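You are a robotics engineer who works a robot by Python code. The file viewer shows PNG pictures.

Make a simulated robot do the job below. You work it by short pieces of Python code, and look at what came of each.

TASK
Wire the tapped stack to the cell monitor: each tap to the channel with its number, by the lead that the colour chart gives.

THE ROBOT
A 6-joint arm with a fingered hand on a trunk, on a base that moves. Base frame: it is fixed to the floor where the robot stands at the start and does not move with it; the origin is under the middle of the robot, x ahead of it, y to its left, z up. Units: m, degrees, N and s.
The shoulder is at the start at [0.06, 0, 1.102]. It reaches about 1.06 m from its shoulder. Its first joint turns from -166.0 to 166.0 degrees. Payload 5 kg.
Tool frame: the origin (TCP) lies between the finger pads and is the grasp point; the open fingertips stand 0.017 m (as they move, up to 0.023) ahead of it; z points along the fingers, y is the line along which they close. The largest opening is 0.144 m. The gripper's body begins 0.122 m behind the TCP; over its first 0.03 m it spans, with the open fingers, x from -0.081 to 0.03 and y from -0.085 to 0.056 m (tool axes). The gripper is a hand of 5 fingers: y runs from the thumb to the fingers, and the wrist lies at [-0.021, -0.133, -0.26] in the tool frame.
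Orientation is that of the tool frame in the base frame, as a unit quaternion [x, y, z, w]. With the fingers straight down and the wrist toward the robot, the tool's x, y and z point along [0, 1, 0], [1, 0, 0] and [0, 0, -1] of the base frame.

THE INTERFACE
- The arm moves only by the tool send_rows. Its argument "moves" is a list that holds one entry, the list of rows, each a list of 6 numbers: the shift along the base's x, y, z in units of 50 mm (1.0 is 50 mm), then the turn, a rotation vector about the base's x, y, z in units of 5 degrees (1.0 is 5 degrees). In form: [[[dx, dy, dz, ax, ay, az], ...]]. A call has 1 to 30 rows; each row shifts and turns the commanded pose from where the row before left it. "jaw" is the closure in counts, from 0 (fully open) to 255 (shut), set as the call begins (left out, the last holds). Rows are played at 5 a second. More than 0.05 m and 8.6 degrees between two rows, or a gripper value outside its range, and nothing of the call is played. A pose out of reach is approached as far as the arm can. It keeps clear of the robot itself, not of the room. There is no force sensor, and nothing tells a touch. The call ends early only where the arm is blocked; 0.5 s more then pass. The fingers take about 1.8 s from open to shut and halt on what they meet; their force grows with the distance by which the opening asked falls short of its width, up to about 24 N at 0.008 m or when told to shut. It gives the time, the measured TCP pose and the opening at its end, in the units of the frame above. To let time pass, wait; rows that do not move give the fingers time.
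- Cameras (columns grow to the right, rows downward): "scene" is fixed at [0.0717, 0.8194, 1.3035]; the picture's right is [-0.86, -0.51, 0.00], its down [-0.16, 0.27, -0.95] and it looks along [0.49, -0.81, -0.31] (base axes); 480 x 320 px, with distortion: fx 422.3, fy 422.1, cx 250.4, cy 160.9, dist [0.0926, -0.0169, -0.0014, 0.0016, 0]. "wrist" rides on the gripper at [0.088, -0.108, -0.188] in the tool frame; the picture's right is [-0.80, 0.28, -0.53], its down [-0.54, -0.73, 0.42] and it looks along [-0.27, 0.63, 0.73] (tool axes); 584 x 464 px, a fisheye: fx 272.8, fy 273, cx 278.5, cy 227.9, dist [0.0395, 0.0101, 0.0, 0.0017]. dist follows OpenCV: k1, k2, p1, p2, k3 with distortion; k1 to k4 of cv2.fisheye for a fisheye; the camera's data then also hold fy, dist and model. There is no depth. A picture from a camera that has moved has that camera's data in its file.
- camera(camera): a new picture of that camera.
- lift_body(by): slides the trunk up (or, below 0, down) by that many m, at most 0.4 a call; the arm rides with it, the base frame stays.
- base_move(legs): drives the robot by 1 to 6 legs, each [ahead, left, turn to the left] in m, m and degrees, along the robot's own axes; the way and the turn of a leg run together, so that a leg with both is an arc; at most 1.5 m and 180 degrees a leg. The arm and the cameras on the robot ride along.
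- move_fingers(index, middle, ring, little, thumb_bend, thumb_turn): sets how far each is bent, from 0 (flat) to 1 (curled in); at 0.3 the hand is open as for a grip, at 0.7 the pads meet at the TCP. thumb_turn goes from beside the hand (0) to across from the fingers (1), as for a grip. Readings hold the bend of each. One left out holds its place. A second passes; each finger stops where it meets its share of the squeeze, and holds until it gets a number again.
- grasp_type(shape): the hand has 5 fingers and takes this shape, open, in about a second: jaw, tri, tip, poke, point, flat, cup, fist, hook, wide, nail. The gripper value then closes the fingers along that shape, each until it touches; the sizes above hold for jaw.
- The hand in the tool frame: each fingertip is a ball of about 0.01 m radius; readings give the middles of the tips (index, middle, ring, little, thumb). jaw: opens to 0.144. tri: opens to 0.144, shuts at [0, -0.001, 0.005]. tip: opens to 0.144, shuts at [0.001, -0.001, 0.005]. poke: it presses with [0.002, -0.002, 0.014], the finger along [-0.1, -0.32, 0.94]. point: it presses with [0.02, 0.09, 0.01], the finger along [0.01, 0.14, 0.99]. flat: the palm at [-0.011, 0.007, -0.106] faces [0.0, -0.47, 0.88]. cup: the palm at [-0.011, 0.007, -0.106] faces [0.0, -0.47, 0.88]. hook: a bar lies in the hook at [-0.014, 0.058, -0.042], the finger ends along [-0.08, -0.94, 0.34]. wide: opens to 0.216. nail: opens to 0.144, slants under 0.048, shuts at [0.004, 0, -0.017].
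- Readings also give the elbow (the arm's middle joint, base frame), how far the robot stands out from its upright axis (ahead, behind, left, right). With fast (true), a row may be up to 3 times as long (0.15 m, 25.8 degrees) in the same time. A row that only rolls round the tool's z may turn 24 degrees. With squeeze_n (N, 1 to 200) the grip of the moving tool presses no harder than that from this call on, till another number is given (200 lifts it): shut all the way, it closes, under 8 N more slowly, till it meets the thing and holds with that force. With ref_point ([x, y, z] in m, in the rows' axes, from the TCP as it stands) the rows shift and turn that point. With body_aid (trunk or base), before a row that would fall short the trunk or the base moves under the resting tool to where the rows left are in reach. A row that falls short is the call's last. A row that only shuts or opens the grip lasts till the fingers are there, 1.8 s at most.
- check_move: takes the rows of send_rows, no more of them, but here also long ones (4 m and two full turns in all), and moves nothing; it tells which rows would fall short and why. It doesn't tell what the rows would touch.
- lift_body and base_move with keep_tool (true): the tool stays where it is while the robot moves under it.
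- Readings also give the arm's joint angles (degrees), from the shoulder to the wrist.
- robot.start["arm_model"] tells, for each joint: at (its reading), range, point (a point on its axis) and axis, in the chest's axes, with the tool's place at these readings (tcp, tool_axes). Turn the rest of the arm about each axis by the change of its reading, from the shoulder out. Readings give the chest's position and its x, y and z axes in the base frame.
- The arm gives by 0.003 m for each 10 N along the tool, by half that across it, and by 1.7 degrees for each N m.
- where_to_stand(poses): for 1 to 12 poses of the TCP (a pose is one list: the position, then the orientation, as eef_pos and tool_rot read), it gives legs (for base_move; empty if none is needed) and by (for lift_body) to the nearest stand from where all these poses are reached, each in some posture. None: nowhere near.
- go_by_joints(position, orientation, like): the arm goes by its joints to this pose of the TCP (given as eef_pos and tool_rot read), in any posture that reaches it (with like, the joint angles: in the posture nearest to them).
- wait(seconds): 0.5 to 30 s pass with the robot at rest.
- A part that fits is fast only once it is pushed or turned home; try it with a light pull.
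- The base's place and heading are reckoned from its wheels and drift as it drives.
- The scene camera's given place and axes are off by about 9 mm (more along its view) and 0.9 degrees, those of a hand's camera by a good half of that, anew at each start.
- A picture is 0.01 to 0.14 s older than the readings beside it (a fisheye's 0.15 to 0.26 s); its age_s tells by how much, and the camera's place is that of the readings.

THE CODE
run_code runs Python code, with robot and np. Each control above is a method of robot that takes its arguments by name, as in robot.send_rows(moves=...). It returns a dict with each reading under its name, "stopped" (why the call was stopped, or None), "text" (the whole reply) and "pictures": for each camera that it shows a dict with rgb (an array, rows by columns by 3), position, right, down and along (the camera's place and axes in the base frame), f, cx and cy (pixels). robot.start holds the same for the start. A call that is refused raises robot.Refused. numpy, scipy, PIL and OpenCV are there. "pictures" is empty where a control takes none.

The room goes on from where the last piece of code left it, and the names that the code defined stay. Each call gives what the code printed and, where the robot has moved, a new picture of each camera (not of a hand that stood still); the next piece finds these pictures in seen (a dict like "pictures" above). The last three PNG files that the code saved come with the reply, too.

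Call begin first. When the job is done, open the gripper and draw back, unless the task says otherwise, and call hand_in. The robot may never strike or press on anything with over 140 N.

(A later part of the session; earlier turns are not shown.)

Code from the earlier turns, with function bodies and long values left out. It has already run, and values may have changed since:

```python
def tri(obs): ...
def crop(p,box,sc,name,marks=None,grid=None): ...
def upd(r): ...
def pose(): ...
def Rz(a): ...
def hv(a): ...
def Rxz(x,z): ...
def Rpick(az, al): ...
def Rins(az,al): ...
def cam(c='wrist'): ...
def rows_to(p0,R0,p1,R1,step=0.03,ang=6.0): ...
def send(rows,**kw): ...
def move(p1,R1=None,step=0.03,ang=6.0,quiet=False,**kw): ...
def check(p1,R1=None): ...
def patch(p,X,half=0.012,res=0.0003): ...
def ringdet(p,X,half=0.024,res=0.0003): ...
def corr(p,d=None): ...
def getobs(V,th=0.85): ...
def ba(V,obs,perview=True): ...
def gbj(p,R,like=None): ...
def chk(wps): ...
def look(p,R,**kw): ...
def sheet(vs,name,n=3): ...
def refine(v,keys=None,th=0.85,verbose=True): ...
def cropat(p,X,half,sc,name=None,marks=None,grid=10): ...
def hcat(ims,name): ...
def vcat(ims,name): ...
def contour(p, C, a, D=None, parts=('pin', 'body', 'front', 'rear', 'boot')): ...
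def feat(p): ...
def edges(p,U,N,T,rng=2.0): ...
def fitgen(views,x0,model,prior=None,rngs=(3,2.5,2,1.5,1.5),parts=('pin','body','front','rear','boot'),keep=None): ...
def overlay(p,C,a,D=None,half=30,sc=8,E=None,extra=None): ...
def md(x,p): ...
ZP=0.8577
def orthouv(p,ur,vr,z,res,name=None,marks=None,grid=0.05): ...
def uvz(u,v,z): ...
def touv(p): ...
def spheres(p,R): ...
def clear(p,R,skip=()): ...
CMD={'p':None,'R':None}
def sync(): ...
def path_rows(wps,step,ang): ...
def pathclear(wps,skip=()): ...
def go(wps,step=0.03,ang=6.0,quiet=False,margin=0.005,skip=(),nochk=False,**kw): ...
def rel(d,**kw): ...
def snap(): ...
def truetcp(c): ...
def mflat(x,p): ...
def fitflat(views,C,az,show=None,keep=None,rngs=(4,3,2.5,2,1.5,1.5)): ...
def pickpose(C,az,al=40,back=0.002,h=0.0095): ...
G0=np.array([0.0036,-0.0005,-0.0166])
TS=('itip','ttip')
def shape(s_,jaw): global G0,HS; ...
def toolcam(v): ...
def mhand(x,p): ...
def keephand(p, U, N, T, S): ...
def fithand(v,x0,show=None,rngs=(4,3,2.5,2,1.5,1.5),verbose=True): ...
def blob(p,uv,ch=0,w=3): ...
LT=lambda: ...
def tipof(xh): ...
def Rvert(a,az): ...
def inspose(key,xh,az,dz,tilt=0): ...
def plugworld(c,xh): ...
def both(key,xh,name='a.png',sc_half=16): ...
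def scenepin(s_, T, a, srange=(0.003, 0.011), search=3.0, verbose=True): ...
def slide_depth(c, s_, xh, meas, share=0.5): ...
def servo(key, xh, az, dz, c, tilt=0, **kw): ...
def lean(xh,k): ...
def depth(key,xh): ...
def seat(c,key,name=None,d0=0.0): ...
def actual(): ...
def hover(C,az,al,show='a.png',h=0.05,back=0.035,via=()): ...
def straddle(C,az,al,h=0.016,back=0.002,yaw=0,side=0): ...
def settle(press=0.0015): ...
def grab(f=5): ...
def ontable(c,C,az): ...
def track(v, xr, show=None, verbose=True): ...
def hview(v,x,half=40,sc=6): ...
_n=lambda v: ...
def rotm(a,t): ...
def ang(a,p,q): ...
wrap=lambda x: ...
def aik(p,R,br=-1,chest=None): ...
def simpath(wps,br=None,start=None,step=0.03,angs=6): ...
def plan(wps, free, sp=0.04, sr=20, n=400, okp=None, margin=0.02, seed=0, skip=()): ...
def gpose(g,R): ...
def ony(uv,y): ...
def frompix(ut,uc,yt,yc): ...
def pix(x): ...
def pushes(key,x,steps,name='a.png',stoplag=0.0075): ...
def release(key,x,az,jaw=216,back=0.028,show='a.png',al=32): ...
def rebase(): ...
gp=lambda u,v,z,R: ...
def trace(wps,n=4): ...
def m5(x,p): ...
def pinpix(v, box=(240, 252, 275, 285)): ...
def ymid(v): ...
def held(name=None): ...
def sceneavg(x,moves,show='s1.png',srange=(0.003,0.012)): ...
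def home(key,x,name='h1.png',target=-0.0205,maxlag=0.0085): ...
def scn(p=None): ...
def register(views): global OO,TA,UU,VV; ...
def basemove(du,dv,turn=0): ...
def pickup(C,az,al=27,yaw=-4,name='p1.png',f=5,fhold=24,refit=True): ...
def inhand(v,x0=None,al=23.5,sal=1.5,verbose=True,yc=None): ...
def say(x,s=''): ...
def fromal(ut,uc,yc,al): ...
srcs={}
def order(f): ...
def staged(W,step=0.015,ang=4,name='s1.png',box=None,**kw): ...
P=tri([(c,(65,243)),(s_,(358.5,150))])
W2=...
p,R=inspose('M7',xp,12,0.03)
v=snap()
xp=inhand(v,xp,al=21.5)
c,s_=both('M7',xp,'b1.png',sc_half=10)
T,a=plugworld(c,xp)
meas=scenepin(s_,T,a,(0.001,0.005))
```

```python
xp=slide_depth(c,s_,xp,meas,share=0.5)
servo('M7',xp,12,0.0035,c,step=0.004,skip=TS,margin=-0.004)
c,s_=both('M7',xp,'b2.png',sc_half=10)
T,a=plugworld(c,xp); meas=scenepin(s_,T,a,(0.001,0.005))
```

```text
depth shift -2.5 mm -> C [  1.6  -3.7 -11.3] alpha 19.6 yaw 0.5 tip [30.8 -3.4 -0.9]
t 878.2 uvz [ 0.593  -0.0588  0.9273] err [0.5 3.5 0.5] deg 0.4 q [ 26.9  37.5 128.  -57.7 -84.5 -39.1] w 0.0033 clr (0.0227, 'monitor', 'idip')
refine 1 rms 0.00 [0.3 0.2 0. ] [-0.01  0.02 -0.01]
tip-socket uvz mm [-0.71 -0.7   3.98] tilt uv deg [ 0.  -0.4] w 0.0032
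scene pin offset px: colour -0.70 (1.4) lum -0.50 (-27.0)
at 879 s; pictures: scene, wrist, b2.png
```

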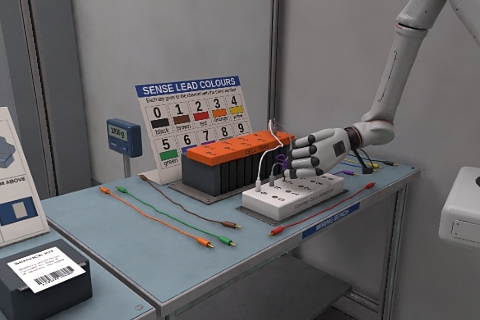

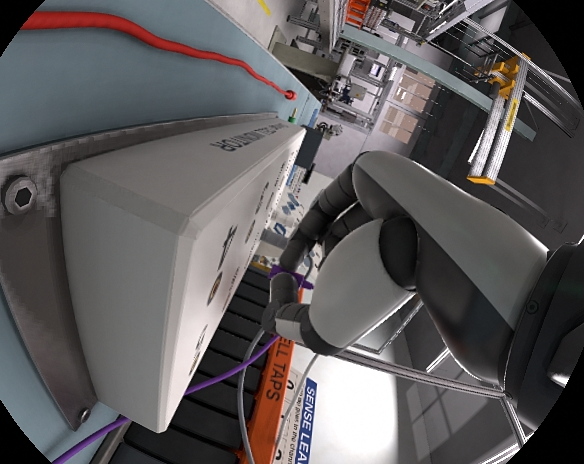

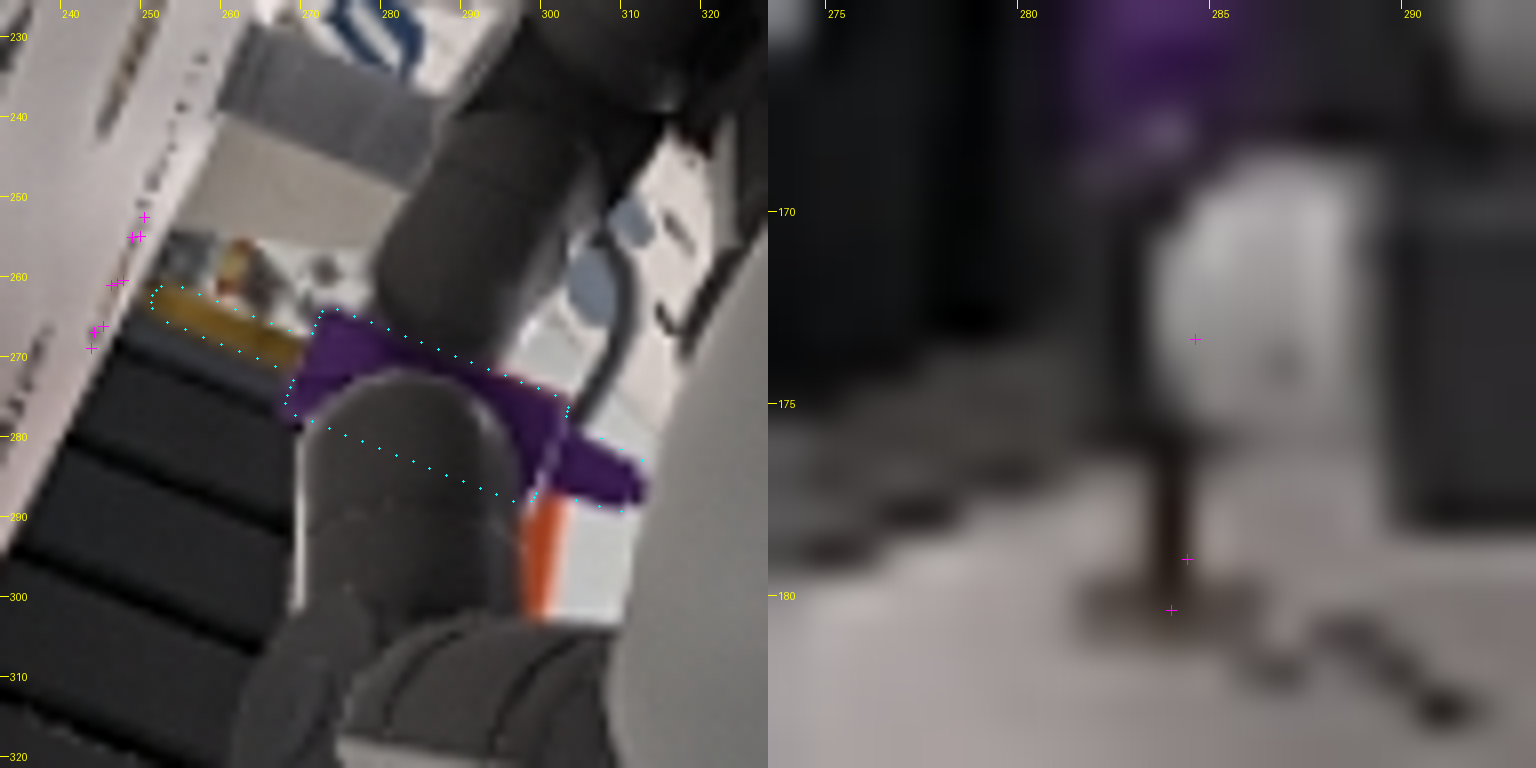

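```python
z=pushes('M7',xp,[.004,.003,.003],'q1.png')
if z<-0.004: z=home('M7',xp,'h1.png',maxlag=0.009)
```

```text
cmd [ 0.1 -2.6 -1.6] read [ 0.3 -1.4 -1.2] cam [ 0.4 -0.2 -0.8] 0.0031
cmd [ 0.1 -2.6 -4.6] read [-0.5 -0.3 -4.4] cam [-0.5  0.2 -3.7] 0.0031
cmd [ 0.1 -2.6 -7.6] read [ 0.7 -1.1 -7.9] cam [ 0.3  0.5 -8.5] 0.0018
cmd [  0.1  -2.6 -11.6] read [-0.3 -0.5 -8.9] cam [-1.5 -1.3 -9.5] 0.0019
cmd [  0.1  -2.6 -15.6] read [  0.5  -0.  -11.5] cam [ -1.3  -0.1 -10.9] 0.0019
cmd [  0.1  -2.6 -18.1] read [  1.1  -0.5 -14.3] cam [ -0.6  -0.1 -13.2] 0.0021
cmd [  0.1  -2.6 -20.6] read [  0.3  -0.4 -17.1] cam [ -0.6  -0.9 -17.2] 0.0029
cmd [  0.1  -2.6 -23.1] read [  0.8  -1.  -18. ] cam [  0.3  -0.9 -18. ] 0.0029
cmd [  0.1  -2.6 -25.6] read [  1.2  -1.1 -18.9] cam [  0.2  -0.6 -20. ] 0.0028
at 891 s; pictures: scene, wrist, q1.png, h1.png
```

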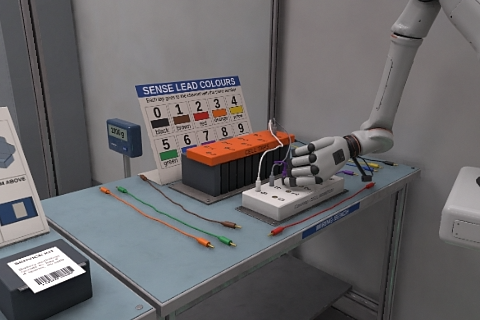

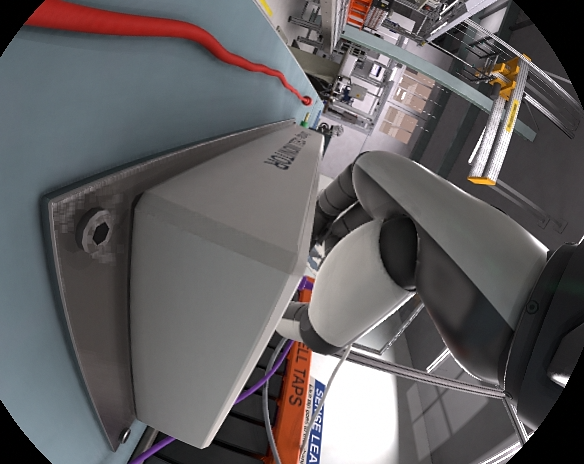

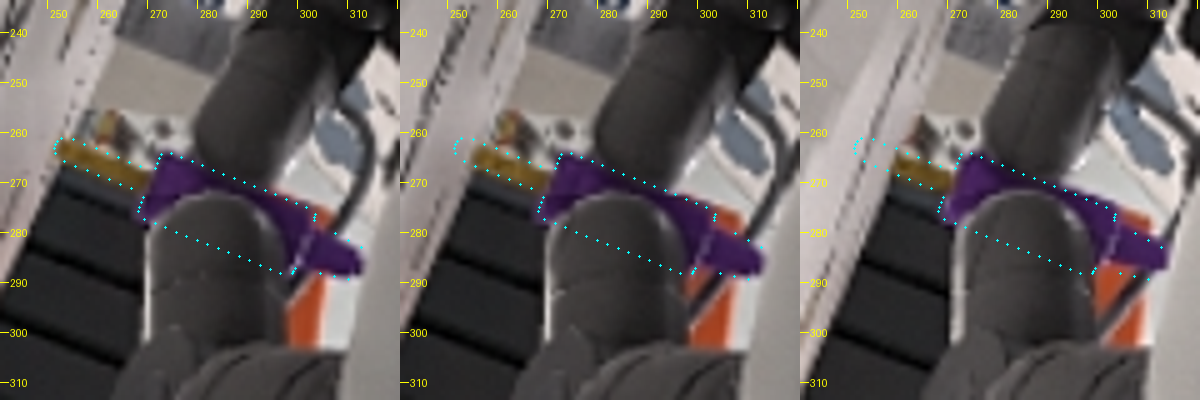

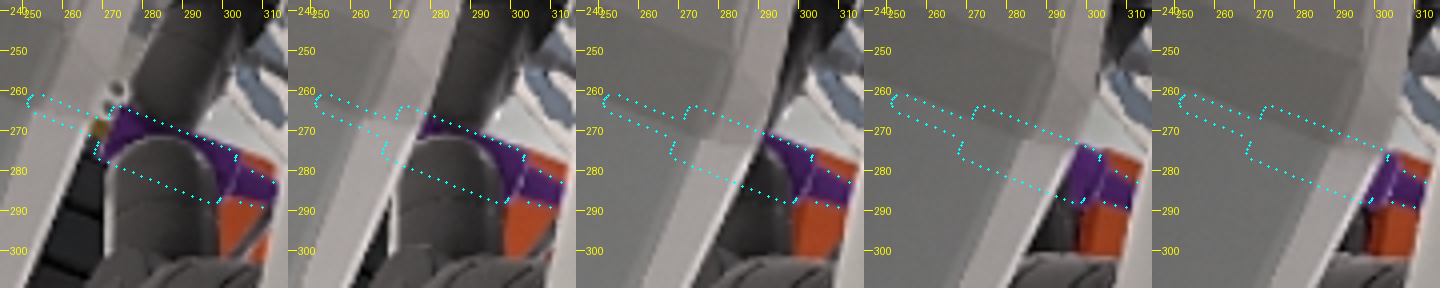

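```python
c=release('M7',xp,12,show='r1.png')
```

```text
cmd [  0.1  -2.6 -25.6] read [  1.2  -1.1 -18.9] cam [  0.2  -0.6 -20. ] 0.0028
t 897.3 uvz [ 0.5634 -0.0751  0.9465] err [1.1 1.4 3.1] deg 0.6 q [ 27.6  26.3 131.2 -71.8 -74.7 -23.6] w 0.0224 clr (0.0236, 'monitor', 'idip')
refine 6 rms 0.07 [-0.1  0.9  0.1] [ 0.05  0.08 -0.08]
M7 gap mm -0.2 res 0.37
at 898 s; pictures: scene, wrist, r1.png
```

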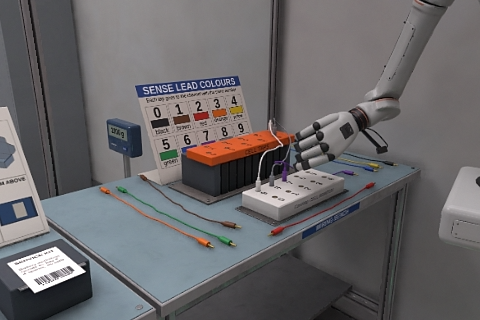

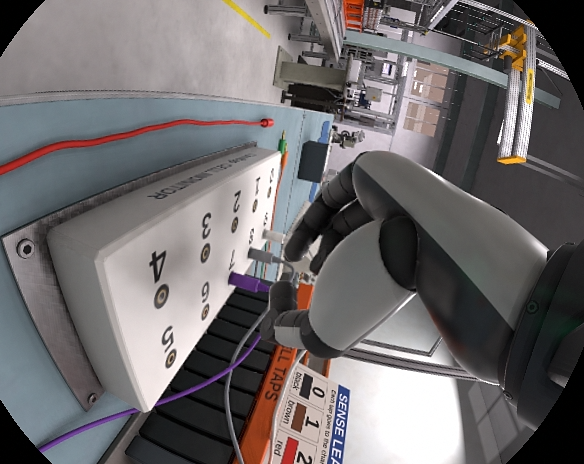

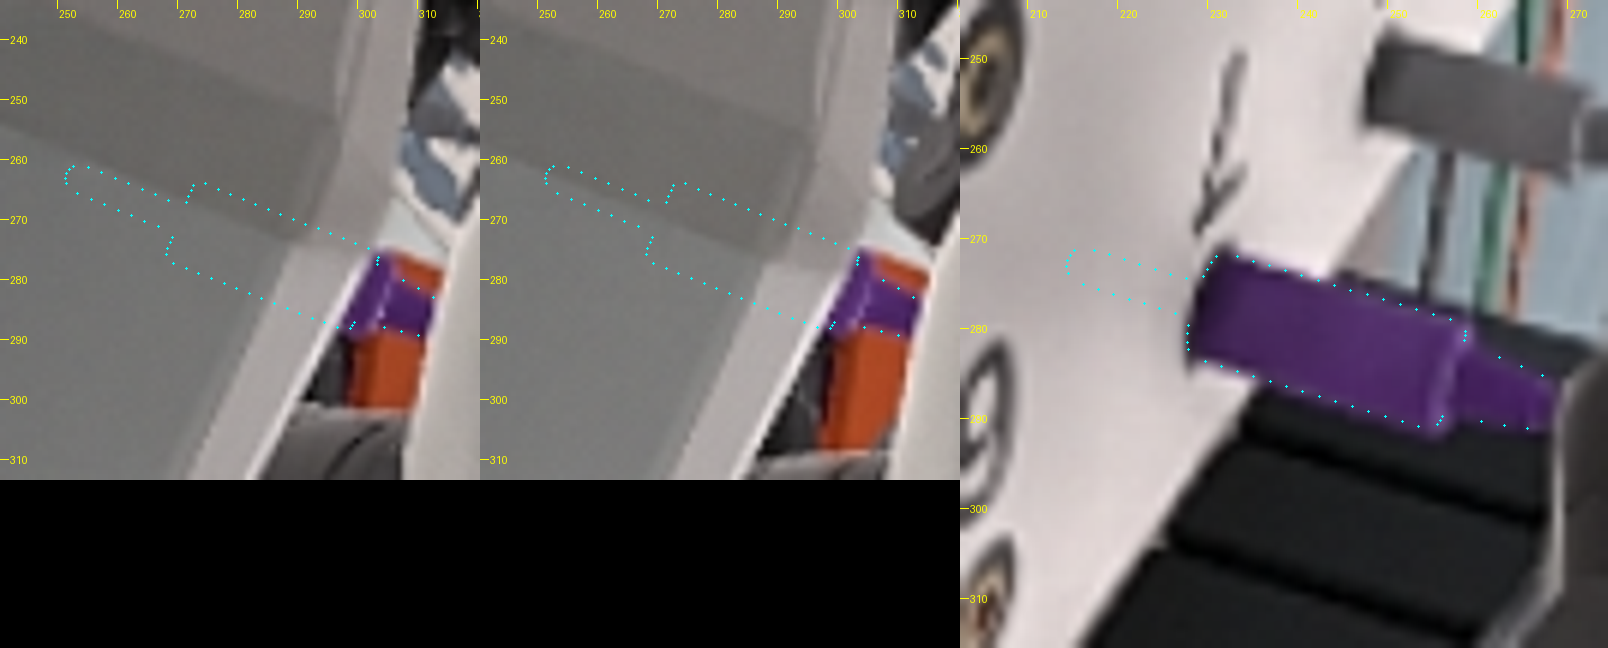

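```python
g=CMD['p']+CMD['R']@G0
go([gpose(g-hv(0)*0.04+[0,0,0.02],Rins(12,38))],step=0.015,skip=TS,margin=0)
go([gpose(uvz(0.53,-0.15,1.08),Rins(0,65))],step=0.025)
v1=snap(); c1=refine(v1)
go([gpose(uvz(0.56,-0.28,1.04),Rins(0,90))],step=0.025)
v2=snap(); c2=refine(v2); s_=scn()
hcat([orthouv(c_,(0.42,0.82),(-0.5,0.1),ZP,0.0007,None,grid=0.05) for c_ in (c1,c2)],'o1.png')
crop(s_,(240,100,400,220),9,'z1.png',grid=20)
```

```text
t 899.2 uvz [ 0.5225 -0.0841  0.9645] err [-0.1  2.2  2.7] deg 0.3 q [ 28.9  17.9 136.  -79.8 -72.3 -14.7] w 0.0224 clr (0.0518, 'monitor', 'idip')
t 900.7 uvz [ 0.5391 -0.1438  1.0673] err [0.  3.5 0.8] deg 0.5 q [  27.1    6.4  118.3 -109.2  -75.9   49.4] w 0.0224 clr (0.0784, 'monitor', 'itip')
refine 9 rms 0.05 [ 0.  -0.8  0. ] [0.12 0.14 0.06]
t 903.2 uvz [ 0.5638 -0.2755  1.0258] err [1.2 3.  2.4] deg 0.3 q [  33.9   31.1   87.8 -118.3 -102.1   78.3] w 0.0224 clr (0.1196, 'cover', 'lpip')
refine 5 rms 0.03 [ 0.7 -0.3  0.7] [-0.06  0.11 -0.06]
at 904 s; pictures: scene, wrist, o1.png, z1.png
```

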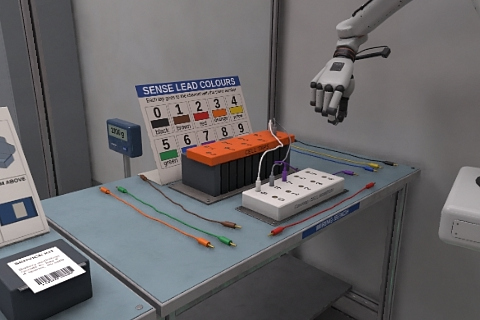

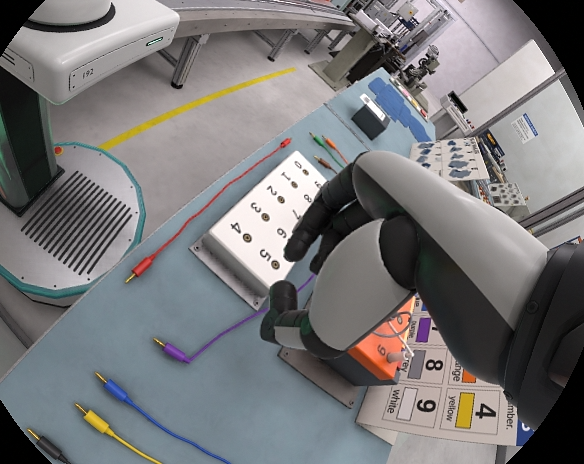

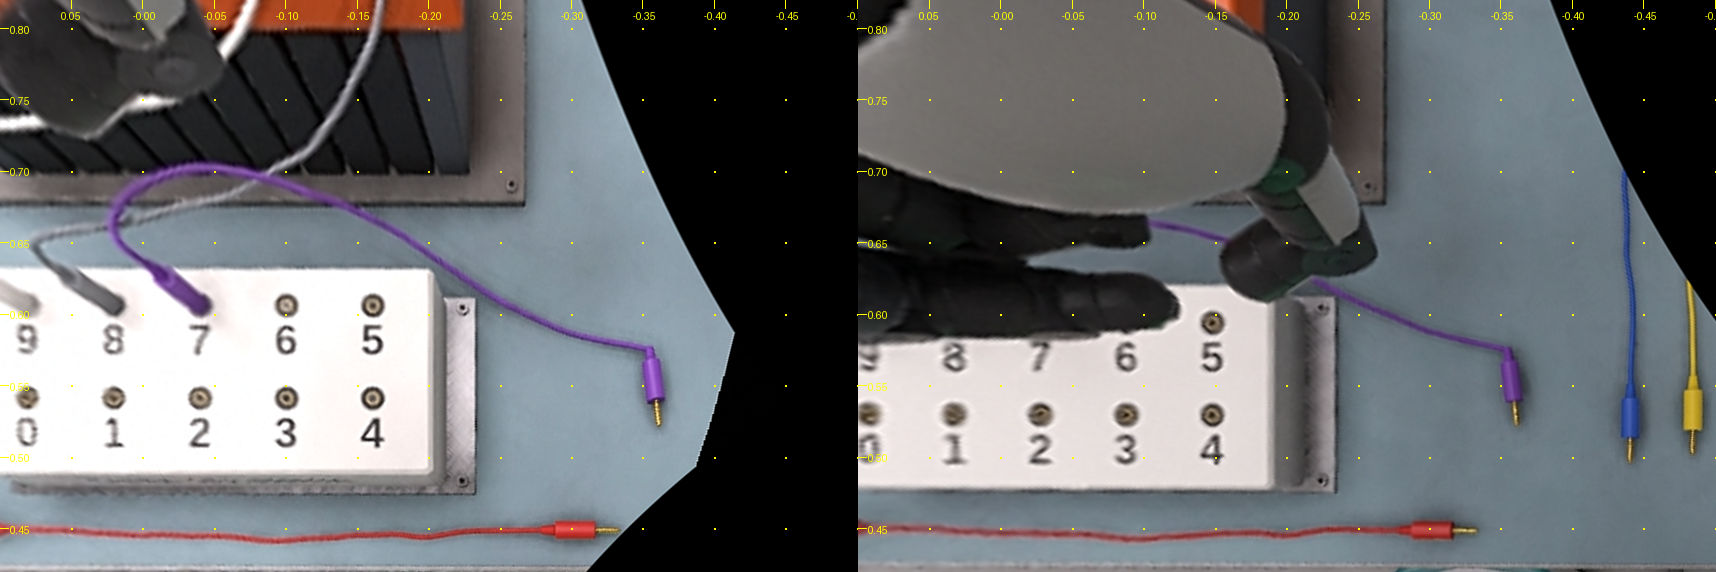

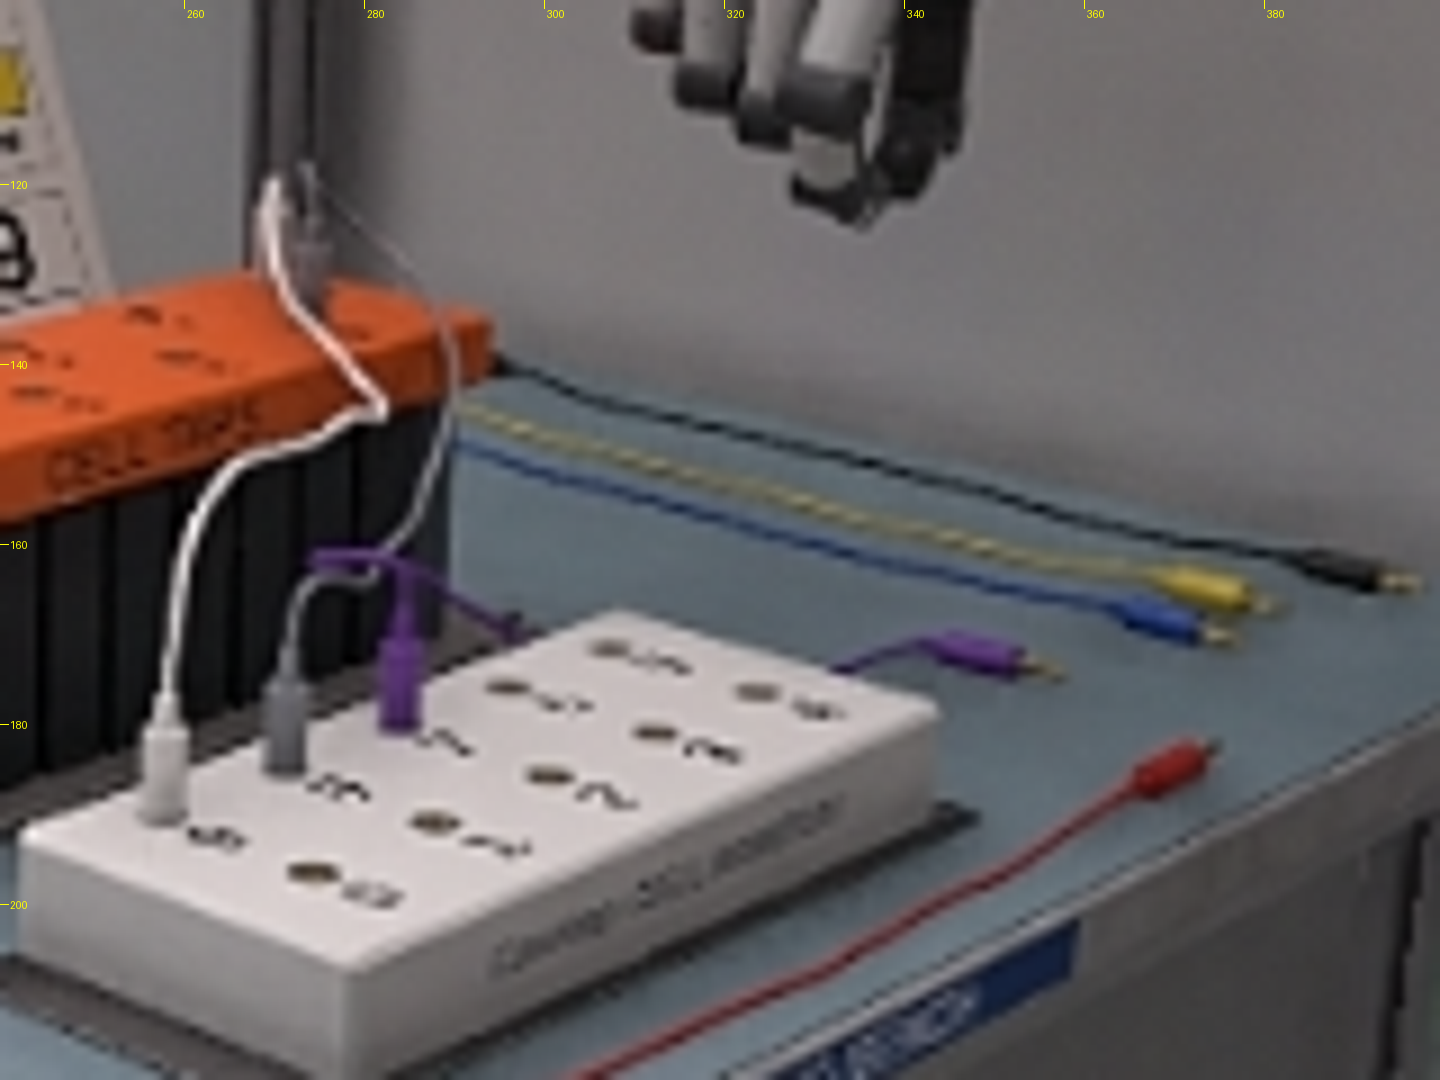

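```python
Ct,azt=fitflat([c2],uvz(0.553,-0.357,ZP),172)
Ct,azt,c=hover(Ct,azt-4,27,show='f1.png',h=0.045,back=0.02)
```

```text
flat fit uv [ 0.5531 -0.3571  0.8577] az 174.1 med res 0.11
t 906.0 uvz [ 0.5722 -0.3548  0.8921] err [ 1.6  0.4 -0.2] deg 0.4 q [  36.9   66.2   52.  -113.6 -126.1  112.9] w 0.0224 clr (0.0416, 'cover', 'lmcp')
refine 6 rms 0.04 [ 0.1 -1.3  0.7] [-0.1   0.2  -0.06]
flat fit uv [ 0.5526 -0.3573  0.8577] az 173.7 med res 0.17
at 907 s; pictures: scene, wrist, f1.png
```

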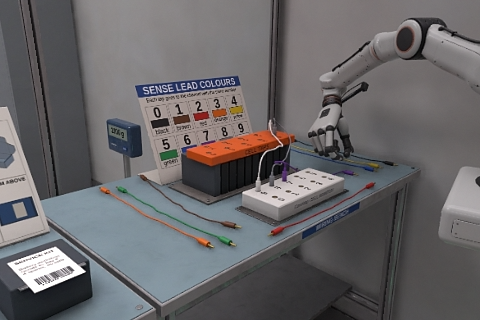

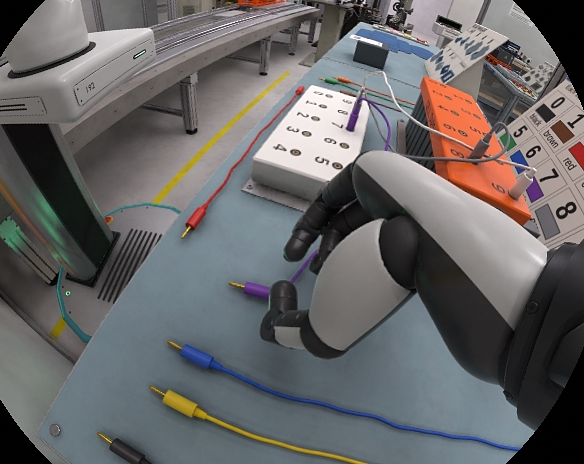

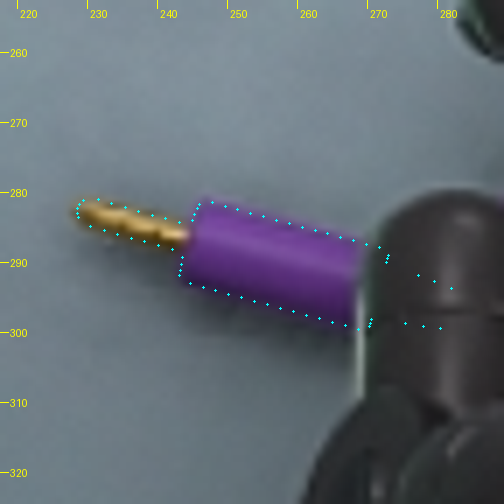

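```python
xq=pickup(Ct,azt,27,name='p2.png')
```

```text
straddle: G-plug along,side,height mm [-2.4  3.  19.4]
flat fit uv [ 0.552  -0.358   0.8577] az 174.4 med res 0.26
G height 18.1 -> 9.7
closed 0.007 [0.0057, 0.0122, -0.0157] [0.0038, -0.0168, -0.0183]
t 916.1 uvz [ 0.5493 -0.3544  0.8682] err [0.2 3.2 1.3] deg 0.1 q [  37.9   64.    60.  -119.1 -117.4  105. ] w 0.0036 clr (0.0143, 'table', 'rpip')
plug C [  3.   -2.4 -10.9] alpha 23.4 yaw -0.2 tip [31.4 -2.5  1.4] r -10.8 px [[250.1, 262.1], [284.6, 274.3]] res 0.23 w 0.0036
at 917 s; pictures: scene, wrist, p2.png
```

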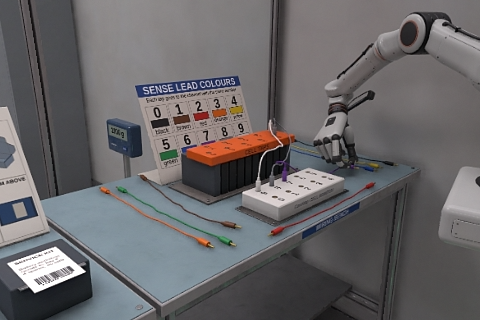

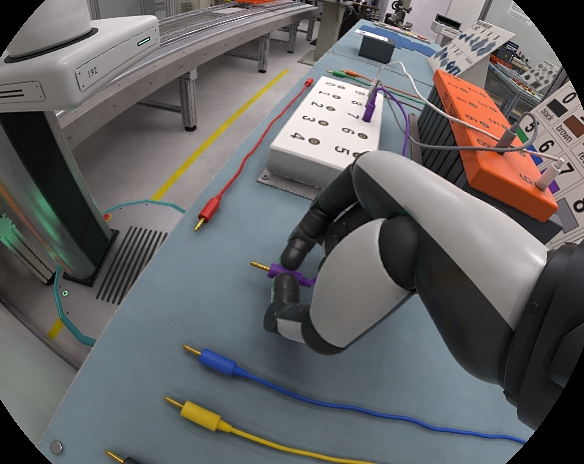

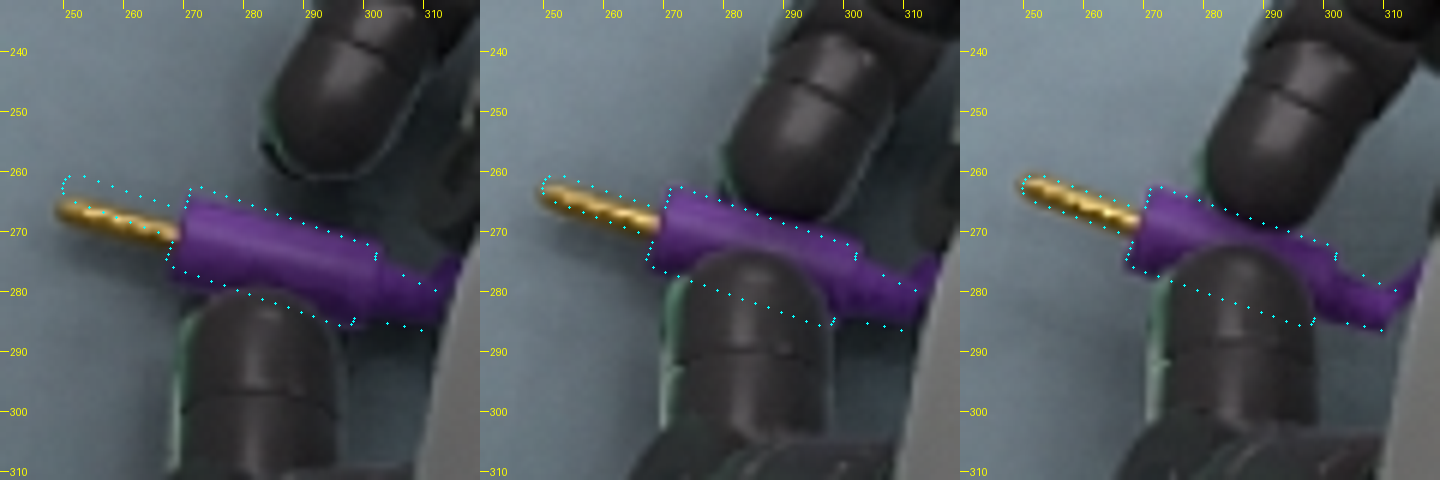

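```python
W=[gpose(uvz(0.55,-0.32,0.98),Rins(-10,100)),gpose(uvz(0.54,-0.22,1.12),Rins(-5,75)),gpose(uvz(0.535,-0.09,1.21),Rins(-5,60)),gpose(uvz(0.57,0.02,1.21),Rins(-30,55)),gpose(uvz(0.67,0.01,1.16),Rins(-45,45)),gpose(uvz(0.72,-0.04,1.07),Rins(-45,25))]
trace(W); print(chk(W)); print(pathclear(W,TS))
```

```text
[ 0.55 -0.35  0.91] [  38.   58.   67. -120. -112.   99.]
[ 0.55 -0.34  0.93] [  38.   52.   73. -121. -108.   95.]
[ 0.55 -0.33  0.96] [  38.   46.   79. -121. -104.   90.]
[ 0.55 -0.32  0.98] [  38.   40.   84. -121. -101.   87.]
[ 0.55 -0.29  1.02] [  37.   32.   91. -119.  -97.   81.]
[ 0.54 -0.27  1.05] [  36.   25.   96. -118.  -94.   76.]
[ 0.54 -0.24  1.09] [  35.   18.  101. -115.  -92.   72.]
[ 0.54 -0.22  1.12] [  33.   11.  106. -113.  -90.   68.]
[ 0.54 -0.19  1.14] [  31.    6.  109. -111.  -87.   67.]
[ 0.54 -0.16  1.17] [  27.    1.  112. -110.  -84.   67.]
[ 0.54 -0.12  1.19] [  24.   -3.  114. -109.  -80.   66.]
[ 0.53 -0.09  1.21] [  20.   -7.  115. -109.  -76.   66.]
[ 0.54 -0.06  1.21] [  15.   -9.  118. -113.  -65.   69.]
[ 0.55 -0.04  1.21] [   9.  -11.  120. -118.  -53.   74.]
[ 0.56 -0.01  1.21] [   2.  -11.  120. -126.  -41.   83.]
[0.57 0.02 1.21] [  -5.  -10.  120. -140.  -31.   97.]
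[0.59 0.02 1.2 ] [  -6.   -7.  119. -147.  -23.  101.]
[0.62 0.02 1.19] [  -7.   -4.  119. -159.  -16.  110.]
[0.64 0.01 1.17] [ -8.  -0. 117. 177. -10. 132.]
[0.67 0.01 1.16] [ -9.   4. 116. 132.  -9. 177.]
[ 0.68 -0.    1.14] [  -9.    6.  118.   66.  -10. -120.]
[ 0.69 -0.01  1.12] [ -8.  10. 121.  41. -18. -93.]
[ 0.71 -0.03  1.09] [ -7.  14. 122.  33. -28. -83.]
[ 0.72 -0.04  1.07] [ -6.  18. 123.  30. -38. -78.]
would fall short: row 5, 6 (row 5: joint 4 at its end (1 is at the shoulder); short by 0.037 m and 7.0 degrees; another posture of the arm reaches the last pose; with body_aid the robot looks for a place from which the rows are in reach)
(0.0442, 'table', 'tip_j')
at 917 s; pictures: scene, wrist
```

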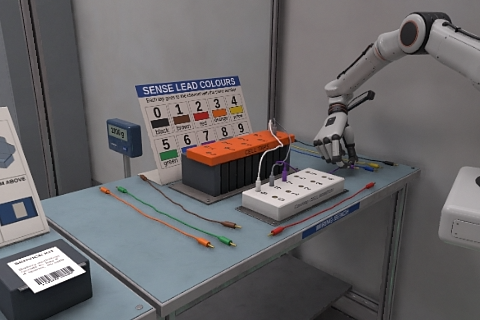

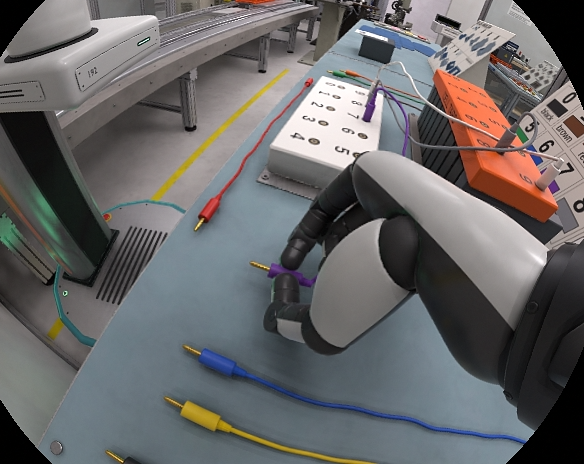

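```python
W=[gpose(uvz(0.55,-0.32,0.98),Rins(-10,100)),gpose(uvz(0.54,-0.22,1.12),Rins(-5,75)),gpose(uvz(0.525,-0.09,1.21),Rins(0,60)),gpose(uvz(0.56,0.01,1.21),Rins(0,50)),gpose(uvz(0.67,0.0,1.14),Rins(-10,25)),gpose(uvz(0.72,-0.04,1.07),Rins(-45,23))]
t=chk(W); print(t); print(pathclear(W,TS))
if t.startswith('every'): staged(W,step=0.015,ang=4,name='s1.png',box=(200,20,400,220))
```

```text
every row is in reach
(0.0442, 'table', 'tip_j')
t 918.6 uvz [ 0.5521 -0.3168  0.9646] err [2.  2.2 1.6] deg 0.2 q [  37.5   40.7   82.9 -120.5 -101.7   87.2] w 0.0044 clr (0.0442, 'table', 'tip_j')
t 921.9 uvz [ 0.5474 -0.2157  1.1052] err [0.4 2.7 0.3] deg 0.2 q [  32.8   11.1  105.1 -113.   -90.3   68.9] w 0.0042 clr (0.0813, 'cover', 'lpip')
t 924.6 uvz [ 0.5366 -0.0827  1.1973] err [ 1.5  4.  -0.1] deg 0.1 q [  20.4   -6.1  114.3 -107.5  -81.1   64.5] w 0.0042 clr (0.2082, 'cover', 'tip_j')
t 927.4 uvz [0.5742 0.0185 1.2013] err [2.4 4.6 1.7] deg 0.2 q [   7.2   -5.8  116.7 -106.2  -60.2   54.2] w 0.0033 clr (0.2595, 'cover', 'tip_j')
t 929.8 uvz [0.6858 0.0057 1.1369] err [0.3 4.4 0.7] deg 0.4 q [  6.7   7.1 125.4 -53.6 -44.7 -17.2] w 0.0033 clr (0.1563, 'cover', 'idip')
t 932.9 uvz [ 0.7363 -0.0448  1.0685] err [2.6 3.  1.7] deg 0.4 q [ -6.8  19.2 122.8  30.4 -40.7 -77.8] w 0.0028 clr (0.0826, 'cover', 'idip')
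at 933 s; pictures: scene, wrist
```

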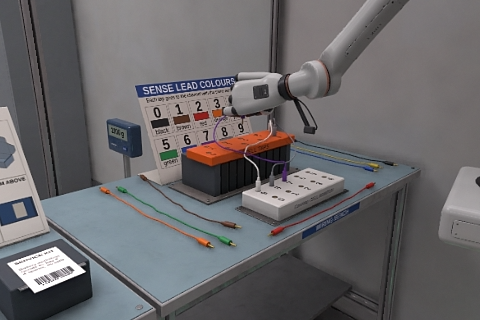

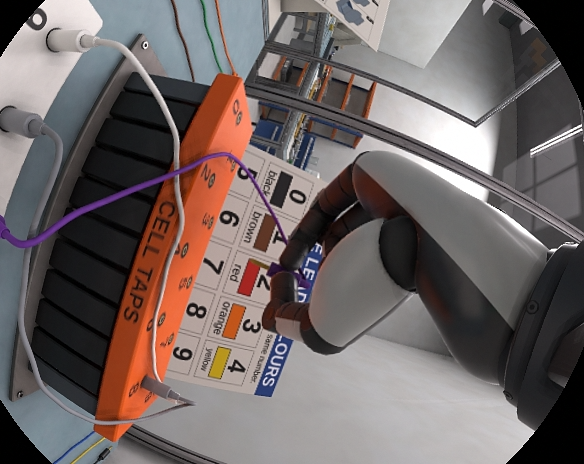

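```python
v=snap(); c=refine(v); s_=scn()
crop(s_,(190,70,330,200),9,'z2.png',grid=20)
crop(c,(0,60,340,440),3.2,'z3.png',grid=50)
xq=inhand(v,xq)
```

```text
refine 6 rms 0.05 [-0.3 -0.1 -0.4] [0.01 0.12 0.  ]
plug C [  4.1  -2.2 -10.2] alpha 23.3 yaw 3.0 tip [32.5 -0.5  2. ] r -10.5 px [[249.6, 259.9], [283.2, 273.7]] res 0.18 w 0.0028
at 933 s; pictures: scene, wrist, z2.png, z3.png
```

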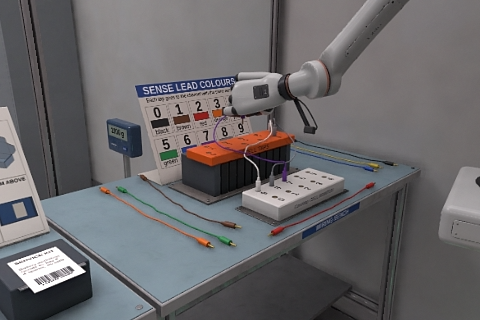

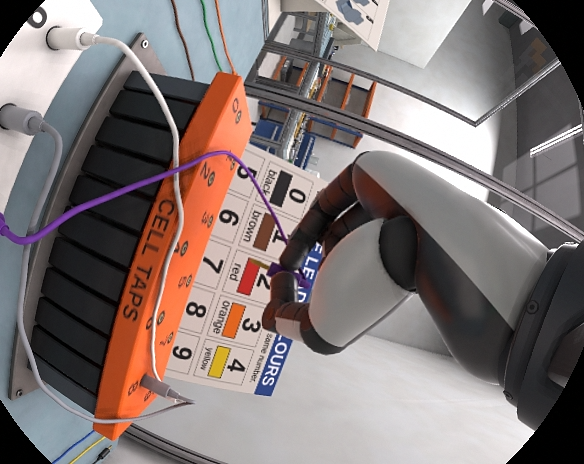

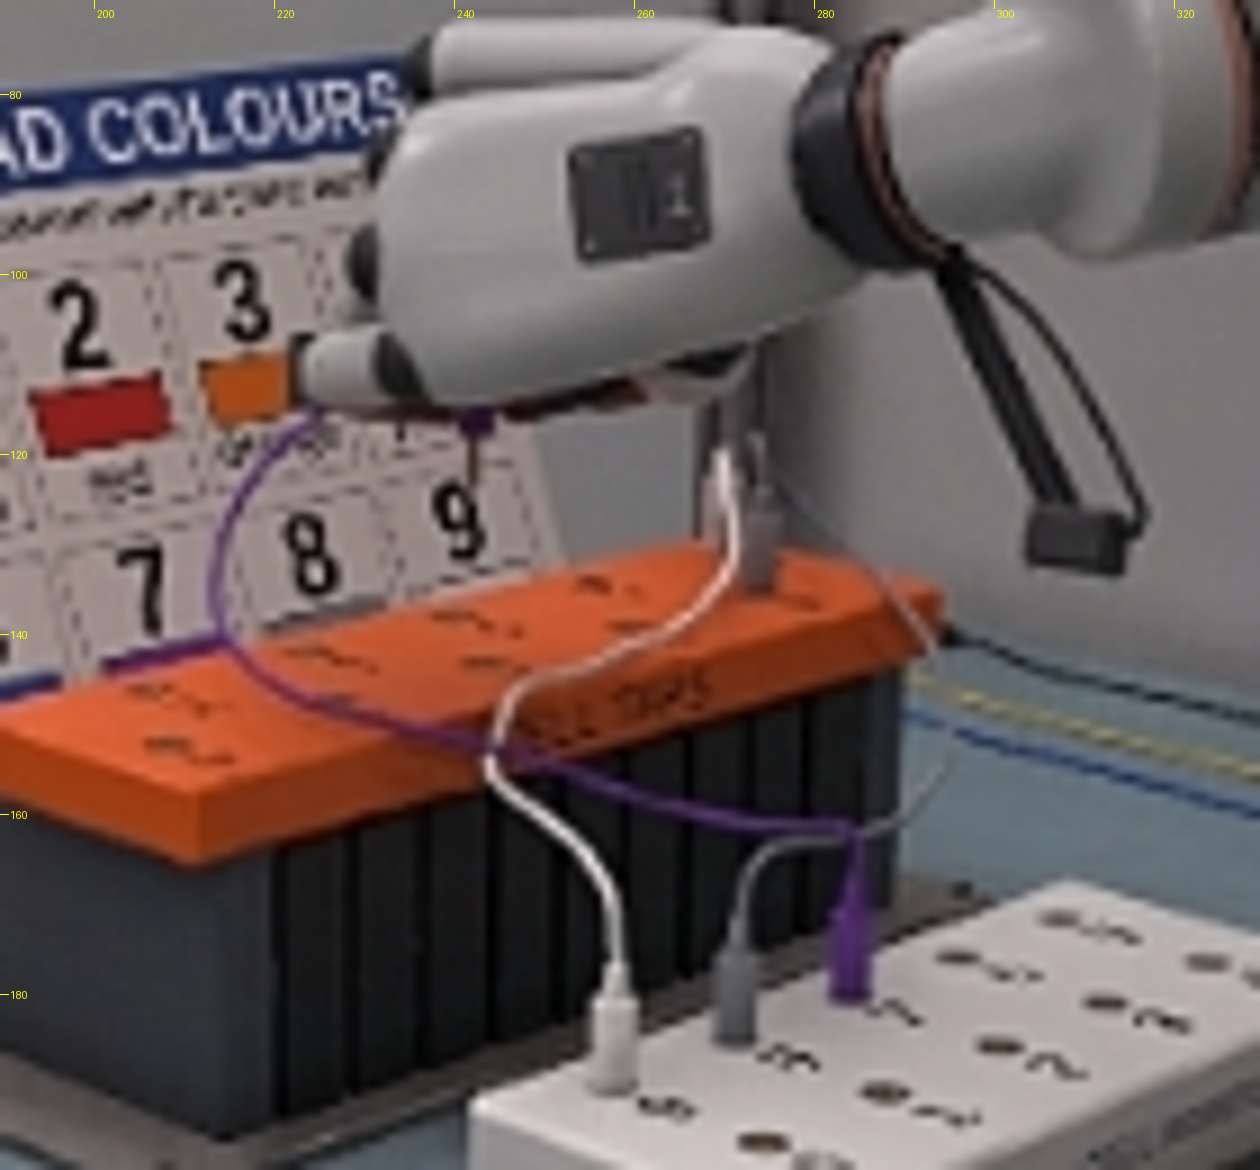

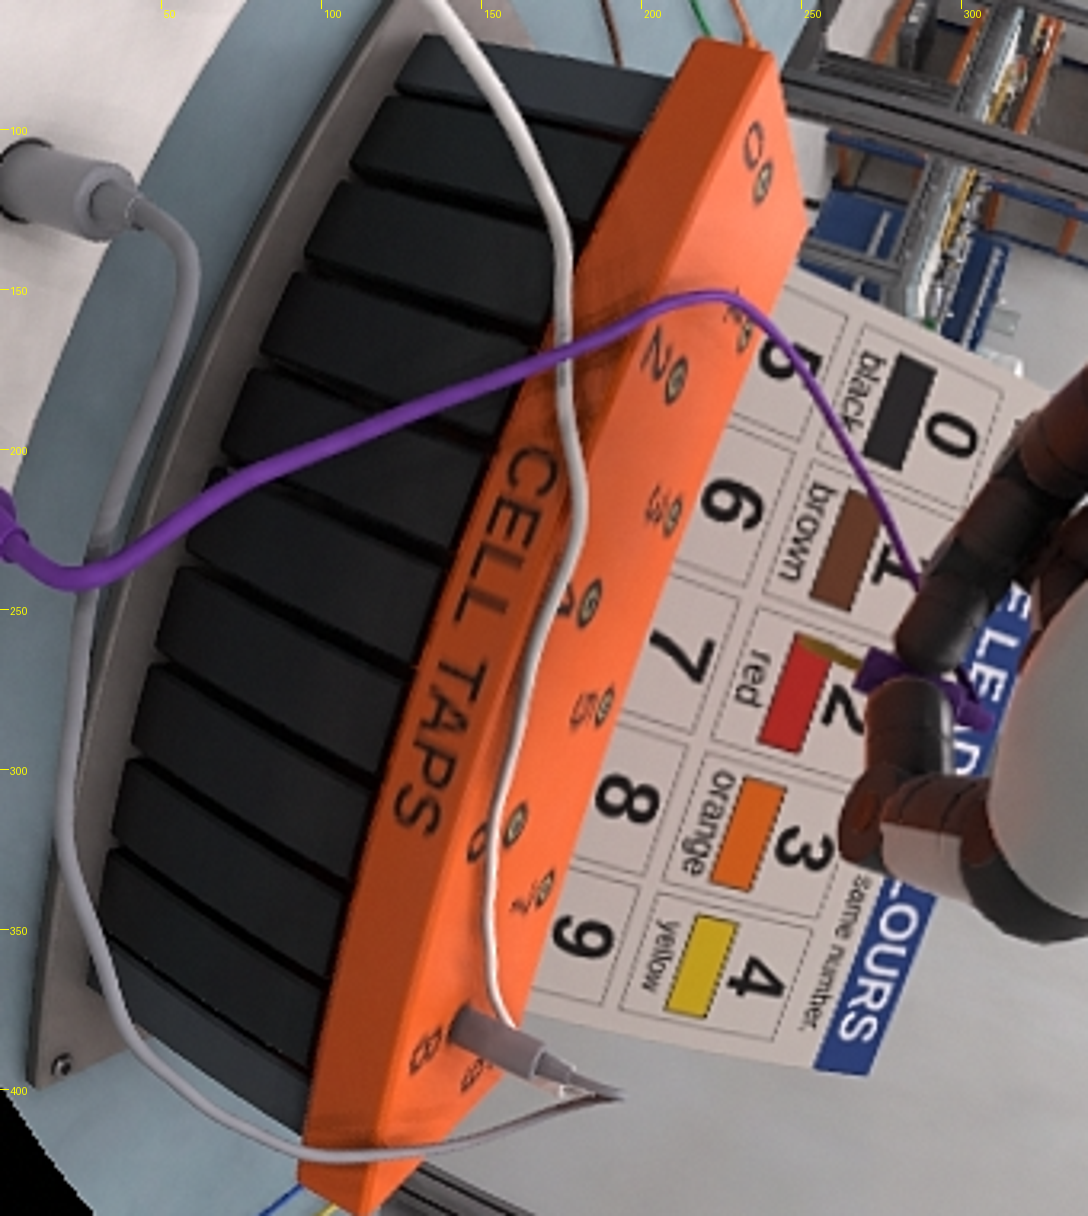

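```python
c,ks=sceneavg(xq,[[0,0,0],[0,0,-0.012],[0.004,0,-0.012],[0.003,0.002,-0.012]],show='s3.png',srange=(0.002,0.011))
v=snap(); xq1=inhand(v,xq)
```

```text
scene pin offset px: colour 0.10 (1.8) lum 0.10 (-17.0)
scene pin offset px: colour -0.10 (2.9) lum -0.10 (-16.2)
scene pin offset px: colour 0.40 (3.0) lum 1.20 (-13.8)
scene pin offset px: colour 0.60 (2.9) lum 0.50 (-14.2)
depth corrections mm [-0.4  0.4 -5.1 -2.1] mean -1.8
plug C [ 2.8 -1.7 -8.6] alpha 23.3 yaw 3.1 tip [31.2 -0.   3.7] r -8.5 px [[250.1, 260.8], [283.5, 274.5]] res 0.34 w 0.0028
at 939 s; pictures: scene, wrist, s3.png
```

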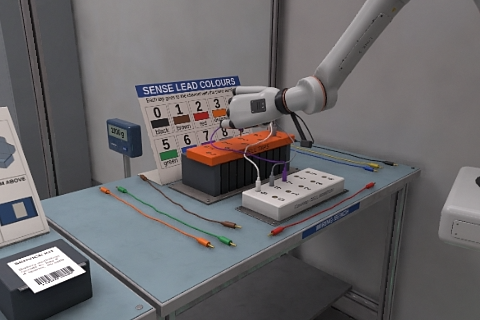

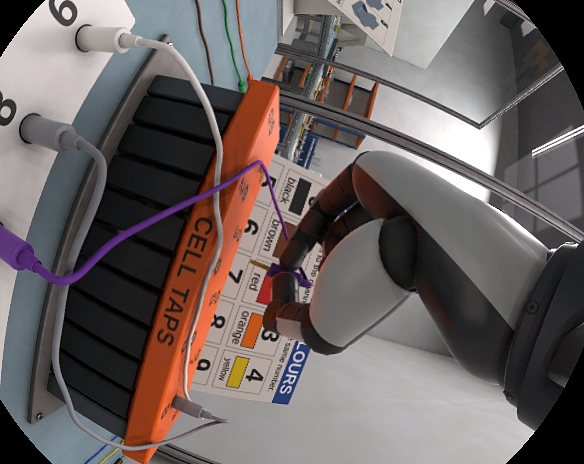

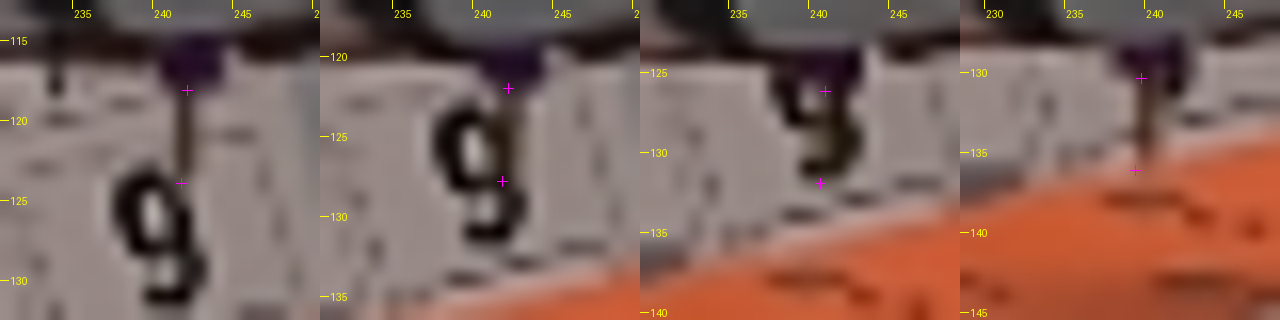

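```python
W=[gpose(uvz(0.70,-0.02,1.12),Rins(-45,23)),gpose(uvz(0.64,0.05,1.24),Rins(-40,20))]
W2=[gpose(uvz(0.655,-0.05,1.20),Rins(-55,20)),gpose(uvz(0.665,-0.15,1.13),Rins(-70,23))]
trace(W+W2); t=chk(W+W2); print(t); print(pathclear(W+W2,TS))
```

```text
[ 0.72 -0.03  1.06] [ -7.  21. 123.  32. -44. -77.]
[ 0.71 -0.03  1.08] [ -8.  18. 124.  33. -41. -80.]
[ 0.71 -0.02  1.1 ] [ -9.  15. 124.  36. -38. -83.]
[ 0.7  -0.02  1.12] [-10.  11. 125.  39. -36. -87.]
[ 0.68 -0.    1.15] [-12.   7. 125.  43. -33. -94.]
[0.67 0.02 1.18] [ -15.    3.  126.   49.  -31. -101.]
[0.65 0.03 1.21] [ -18.   -1.  125.   56.  -30. -110.]
[0.64 0.05 1.24] [ -21.   -4.  125.   65.  -29. -119.]
[0.64 0.03 1.23] [ -19.   -3.  126.   67.  -32. -118.]
[0.65 0.   1.22] [ -18.   -3.  127.   68.  -35. -116.]
[ 0.65 -0.02  1.21] [ -17.   -2.  127.   70.  -38. -115.]
[ 0.66 -0.05  1.2 ] [ -15.   -1.  128.   71.  -40. -113.]
[ 0.66 -0.07  1.18] [ -13.    1.  128.   72.  -43. -111.]
[ 0.66 -0.1   1.17] [ -11.    3.  128.   73.  -45. -108.]
[ 0.66 -0.12  1.15] [  -9.    5.  128.   73.  -47. -106.]
[ 0.66 -0.15  1.13] [  -7.    8.  128.   74.  -48. -103.]
every row is in reach
(0.0638, 'cover', 'idip')
at 939 s; pictures: scene, wrist
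```

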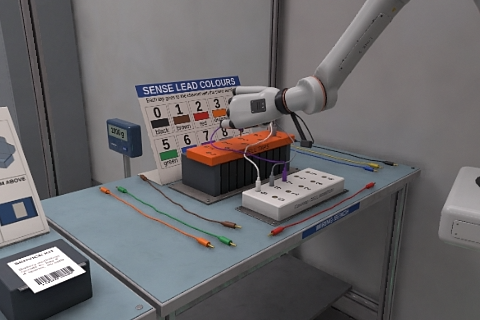

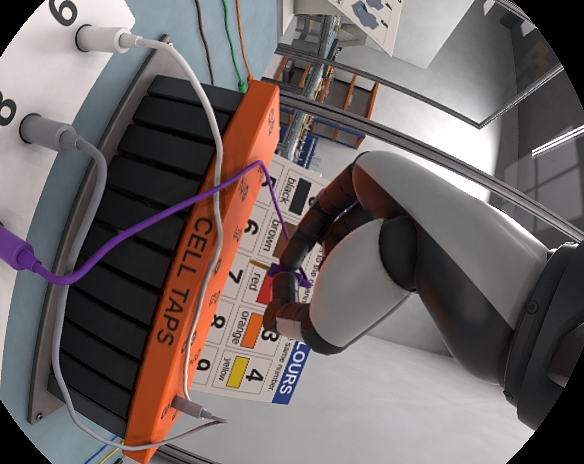

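```python
staged(W,step=0.012,ang=4,name='s4.png',box=(170,0,370,200))
```

```text
t 940.7 uvz [ 0.7135 -0.0247  1.1197] err [-0.1  3.8  2.9] deg 0.2 q [-10.6  11.7 123.9  40.4 -35.2 -89.1] w 0.0028 clr (0.0638, 'cover', 'idip')
t 943.7 uvz [0.6559 0.0479 1.2412] err [1.7 4.8 3.5] deg 0.3 q [ -21.4   -3.2  123.5   67.7  -29.  -121.3] w 0.0015 clr (0.1476, 'cover', 'idip')
at 944 s; pictures: scene, wrist, s4.png
```

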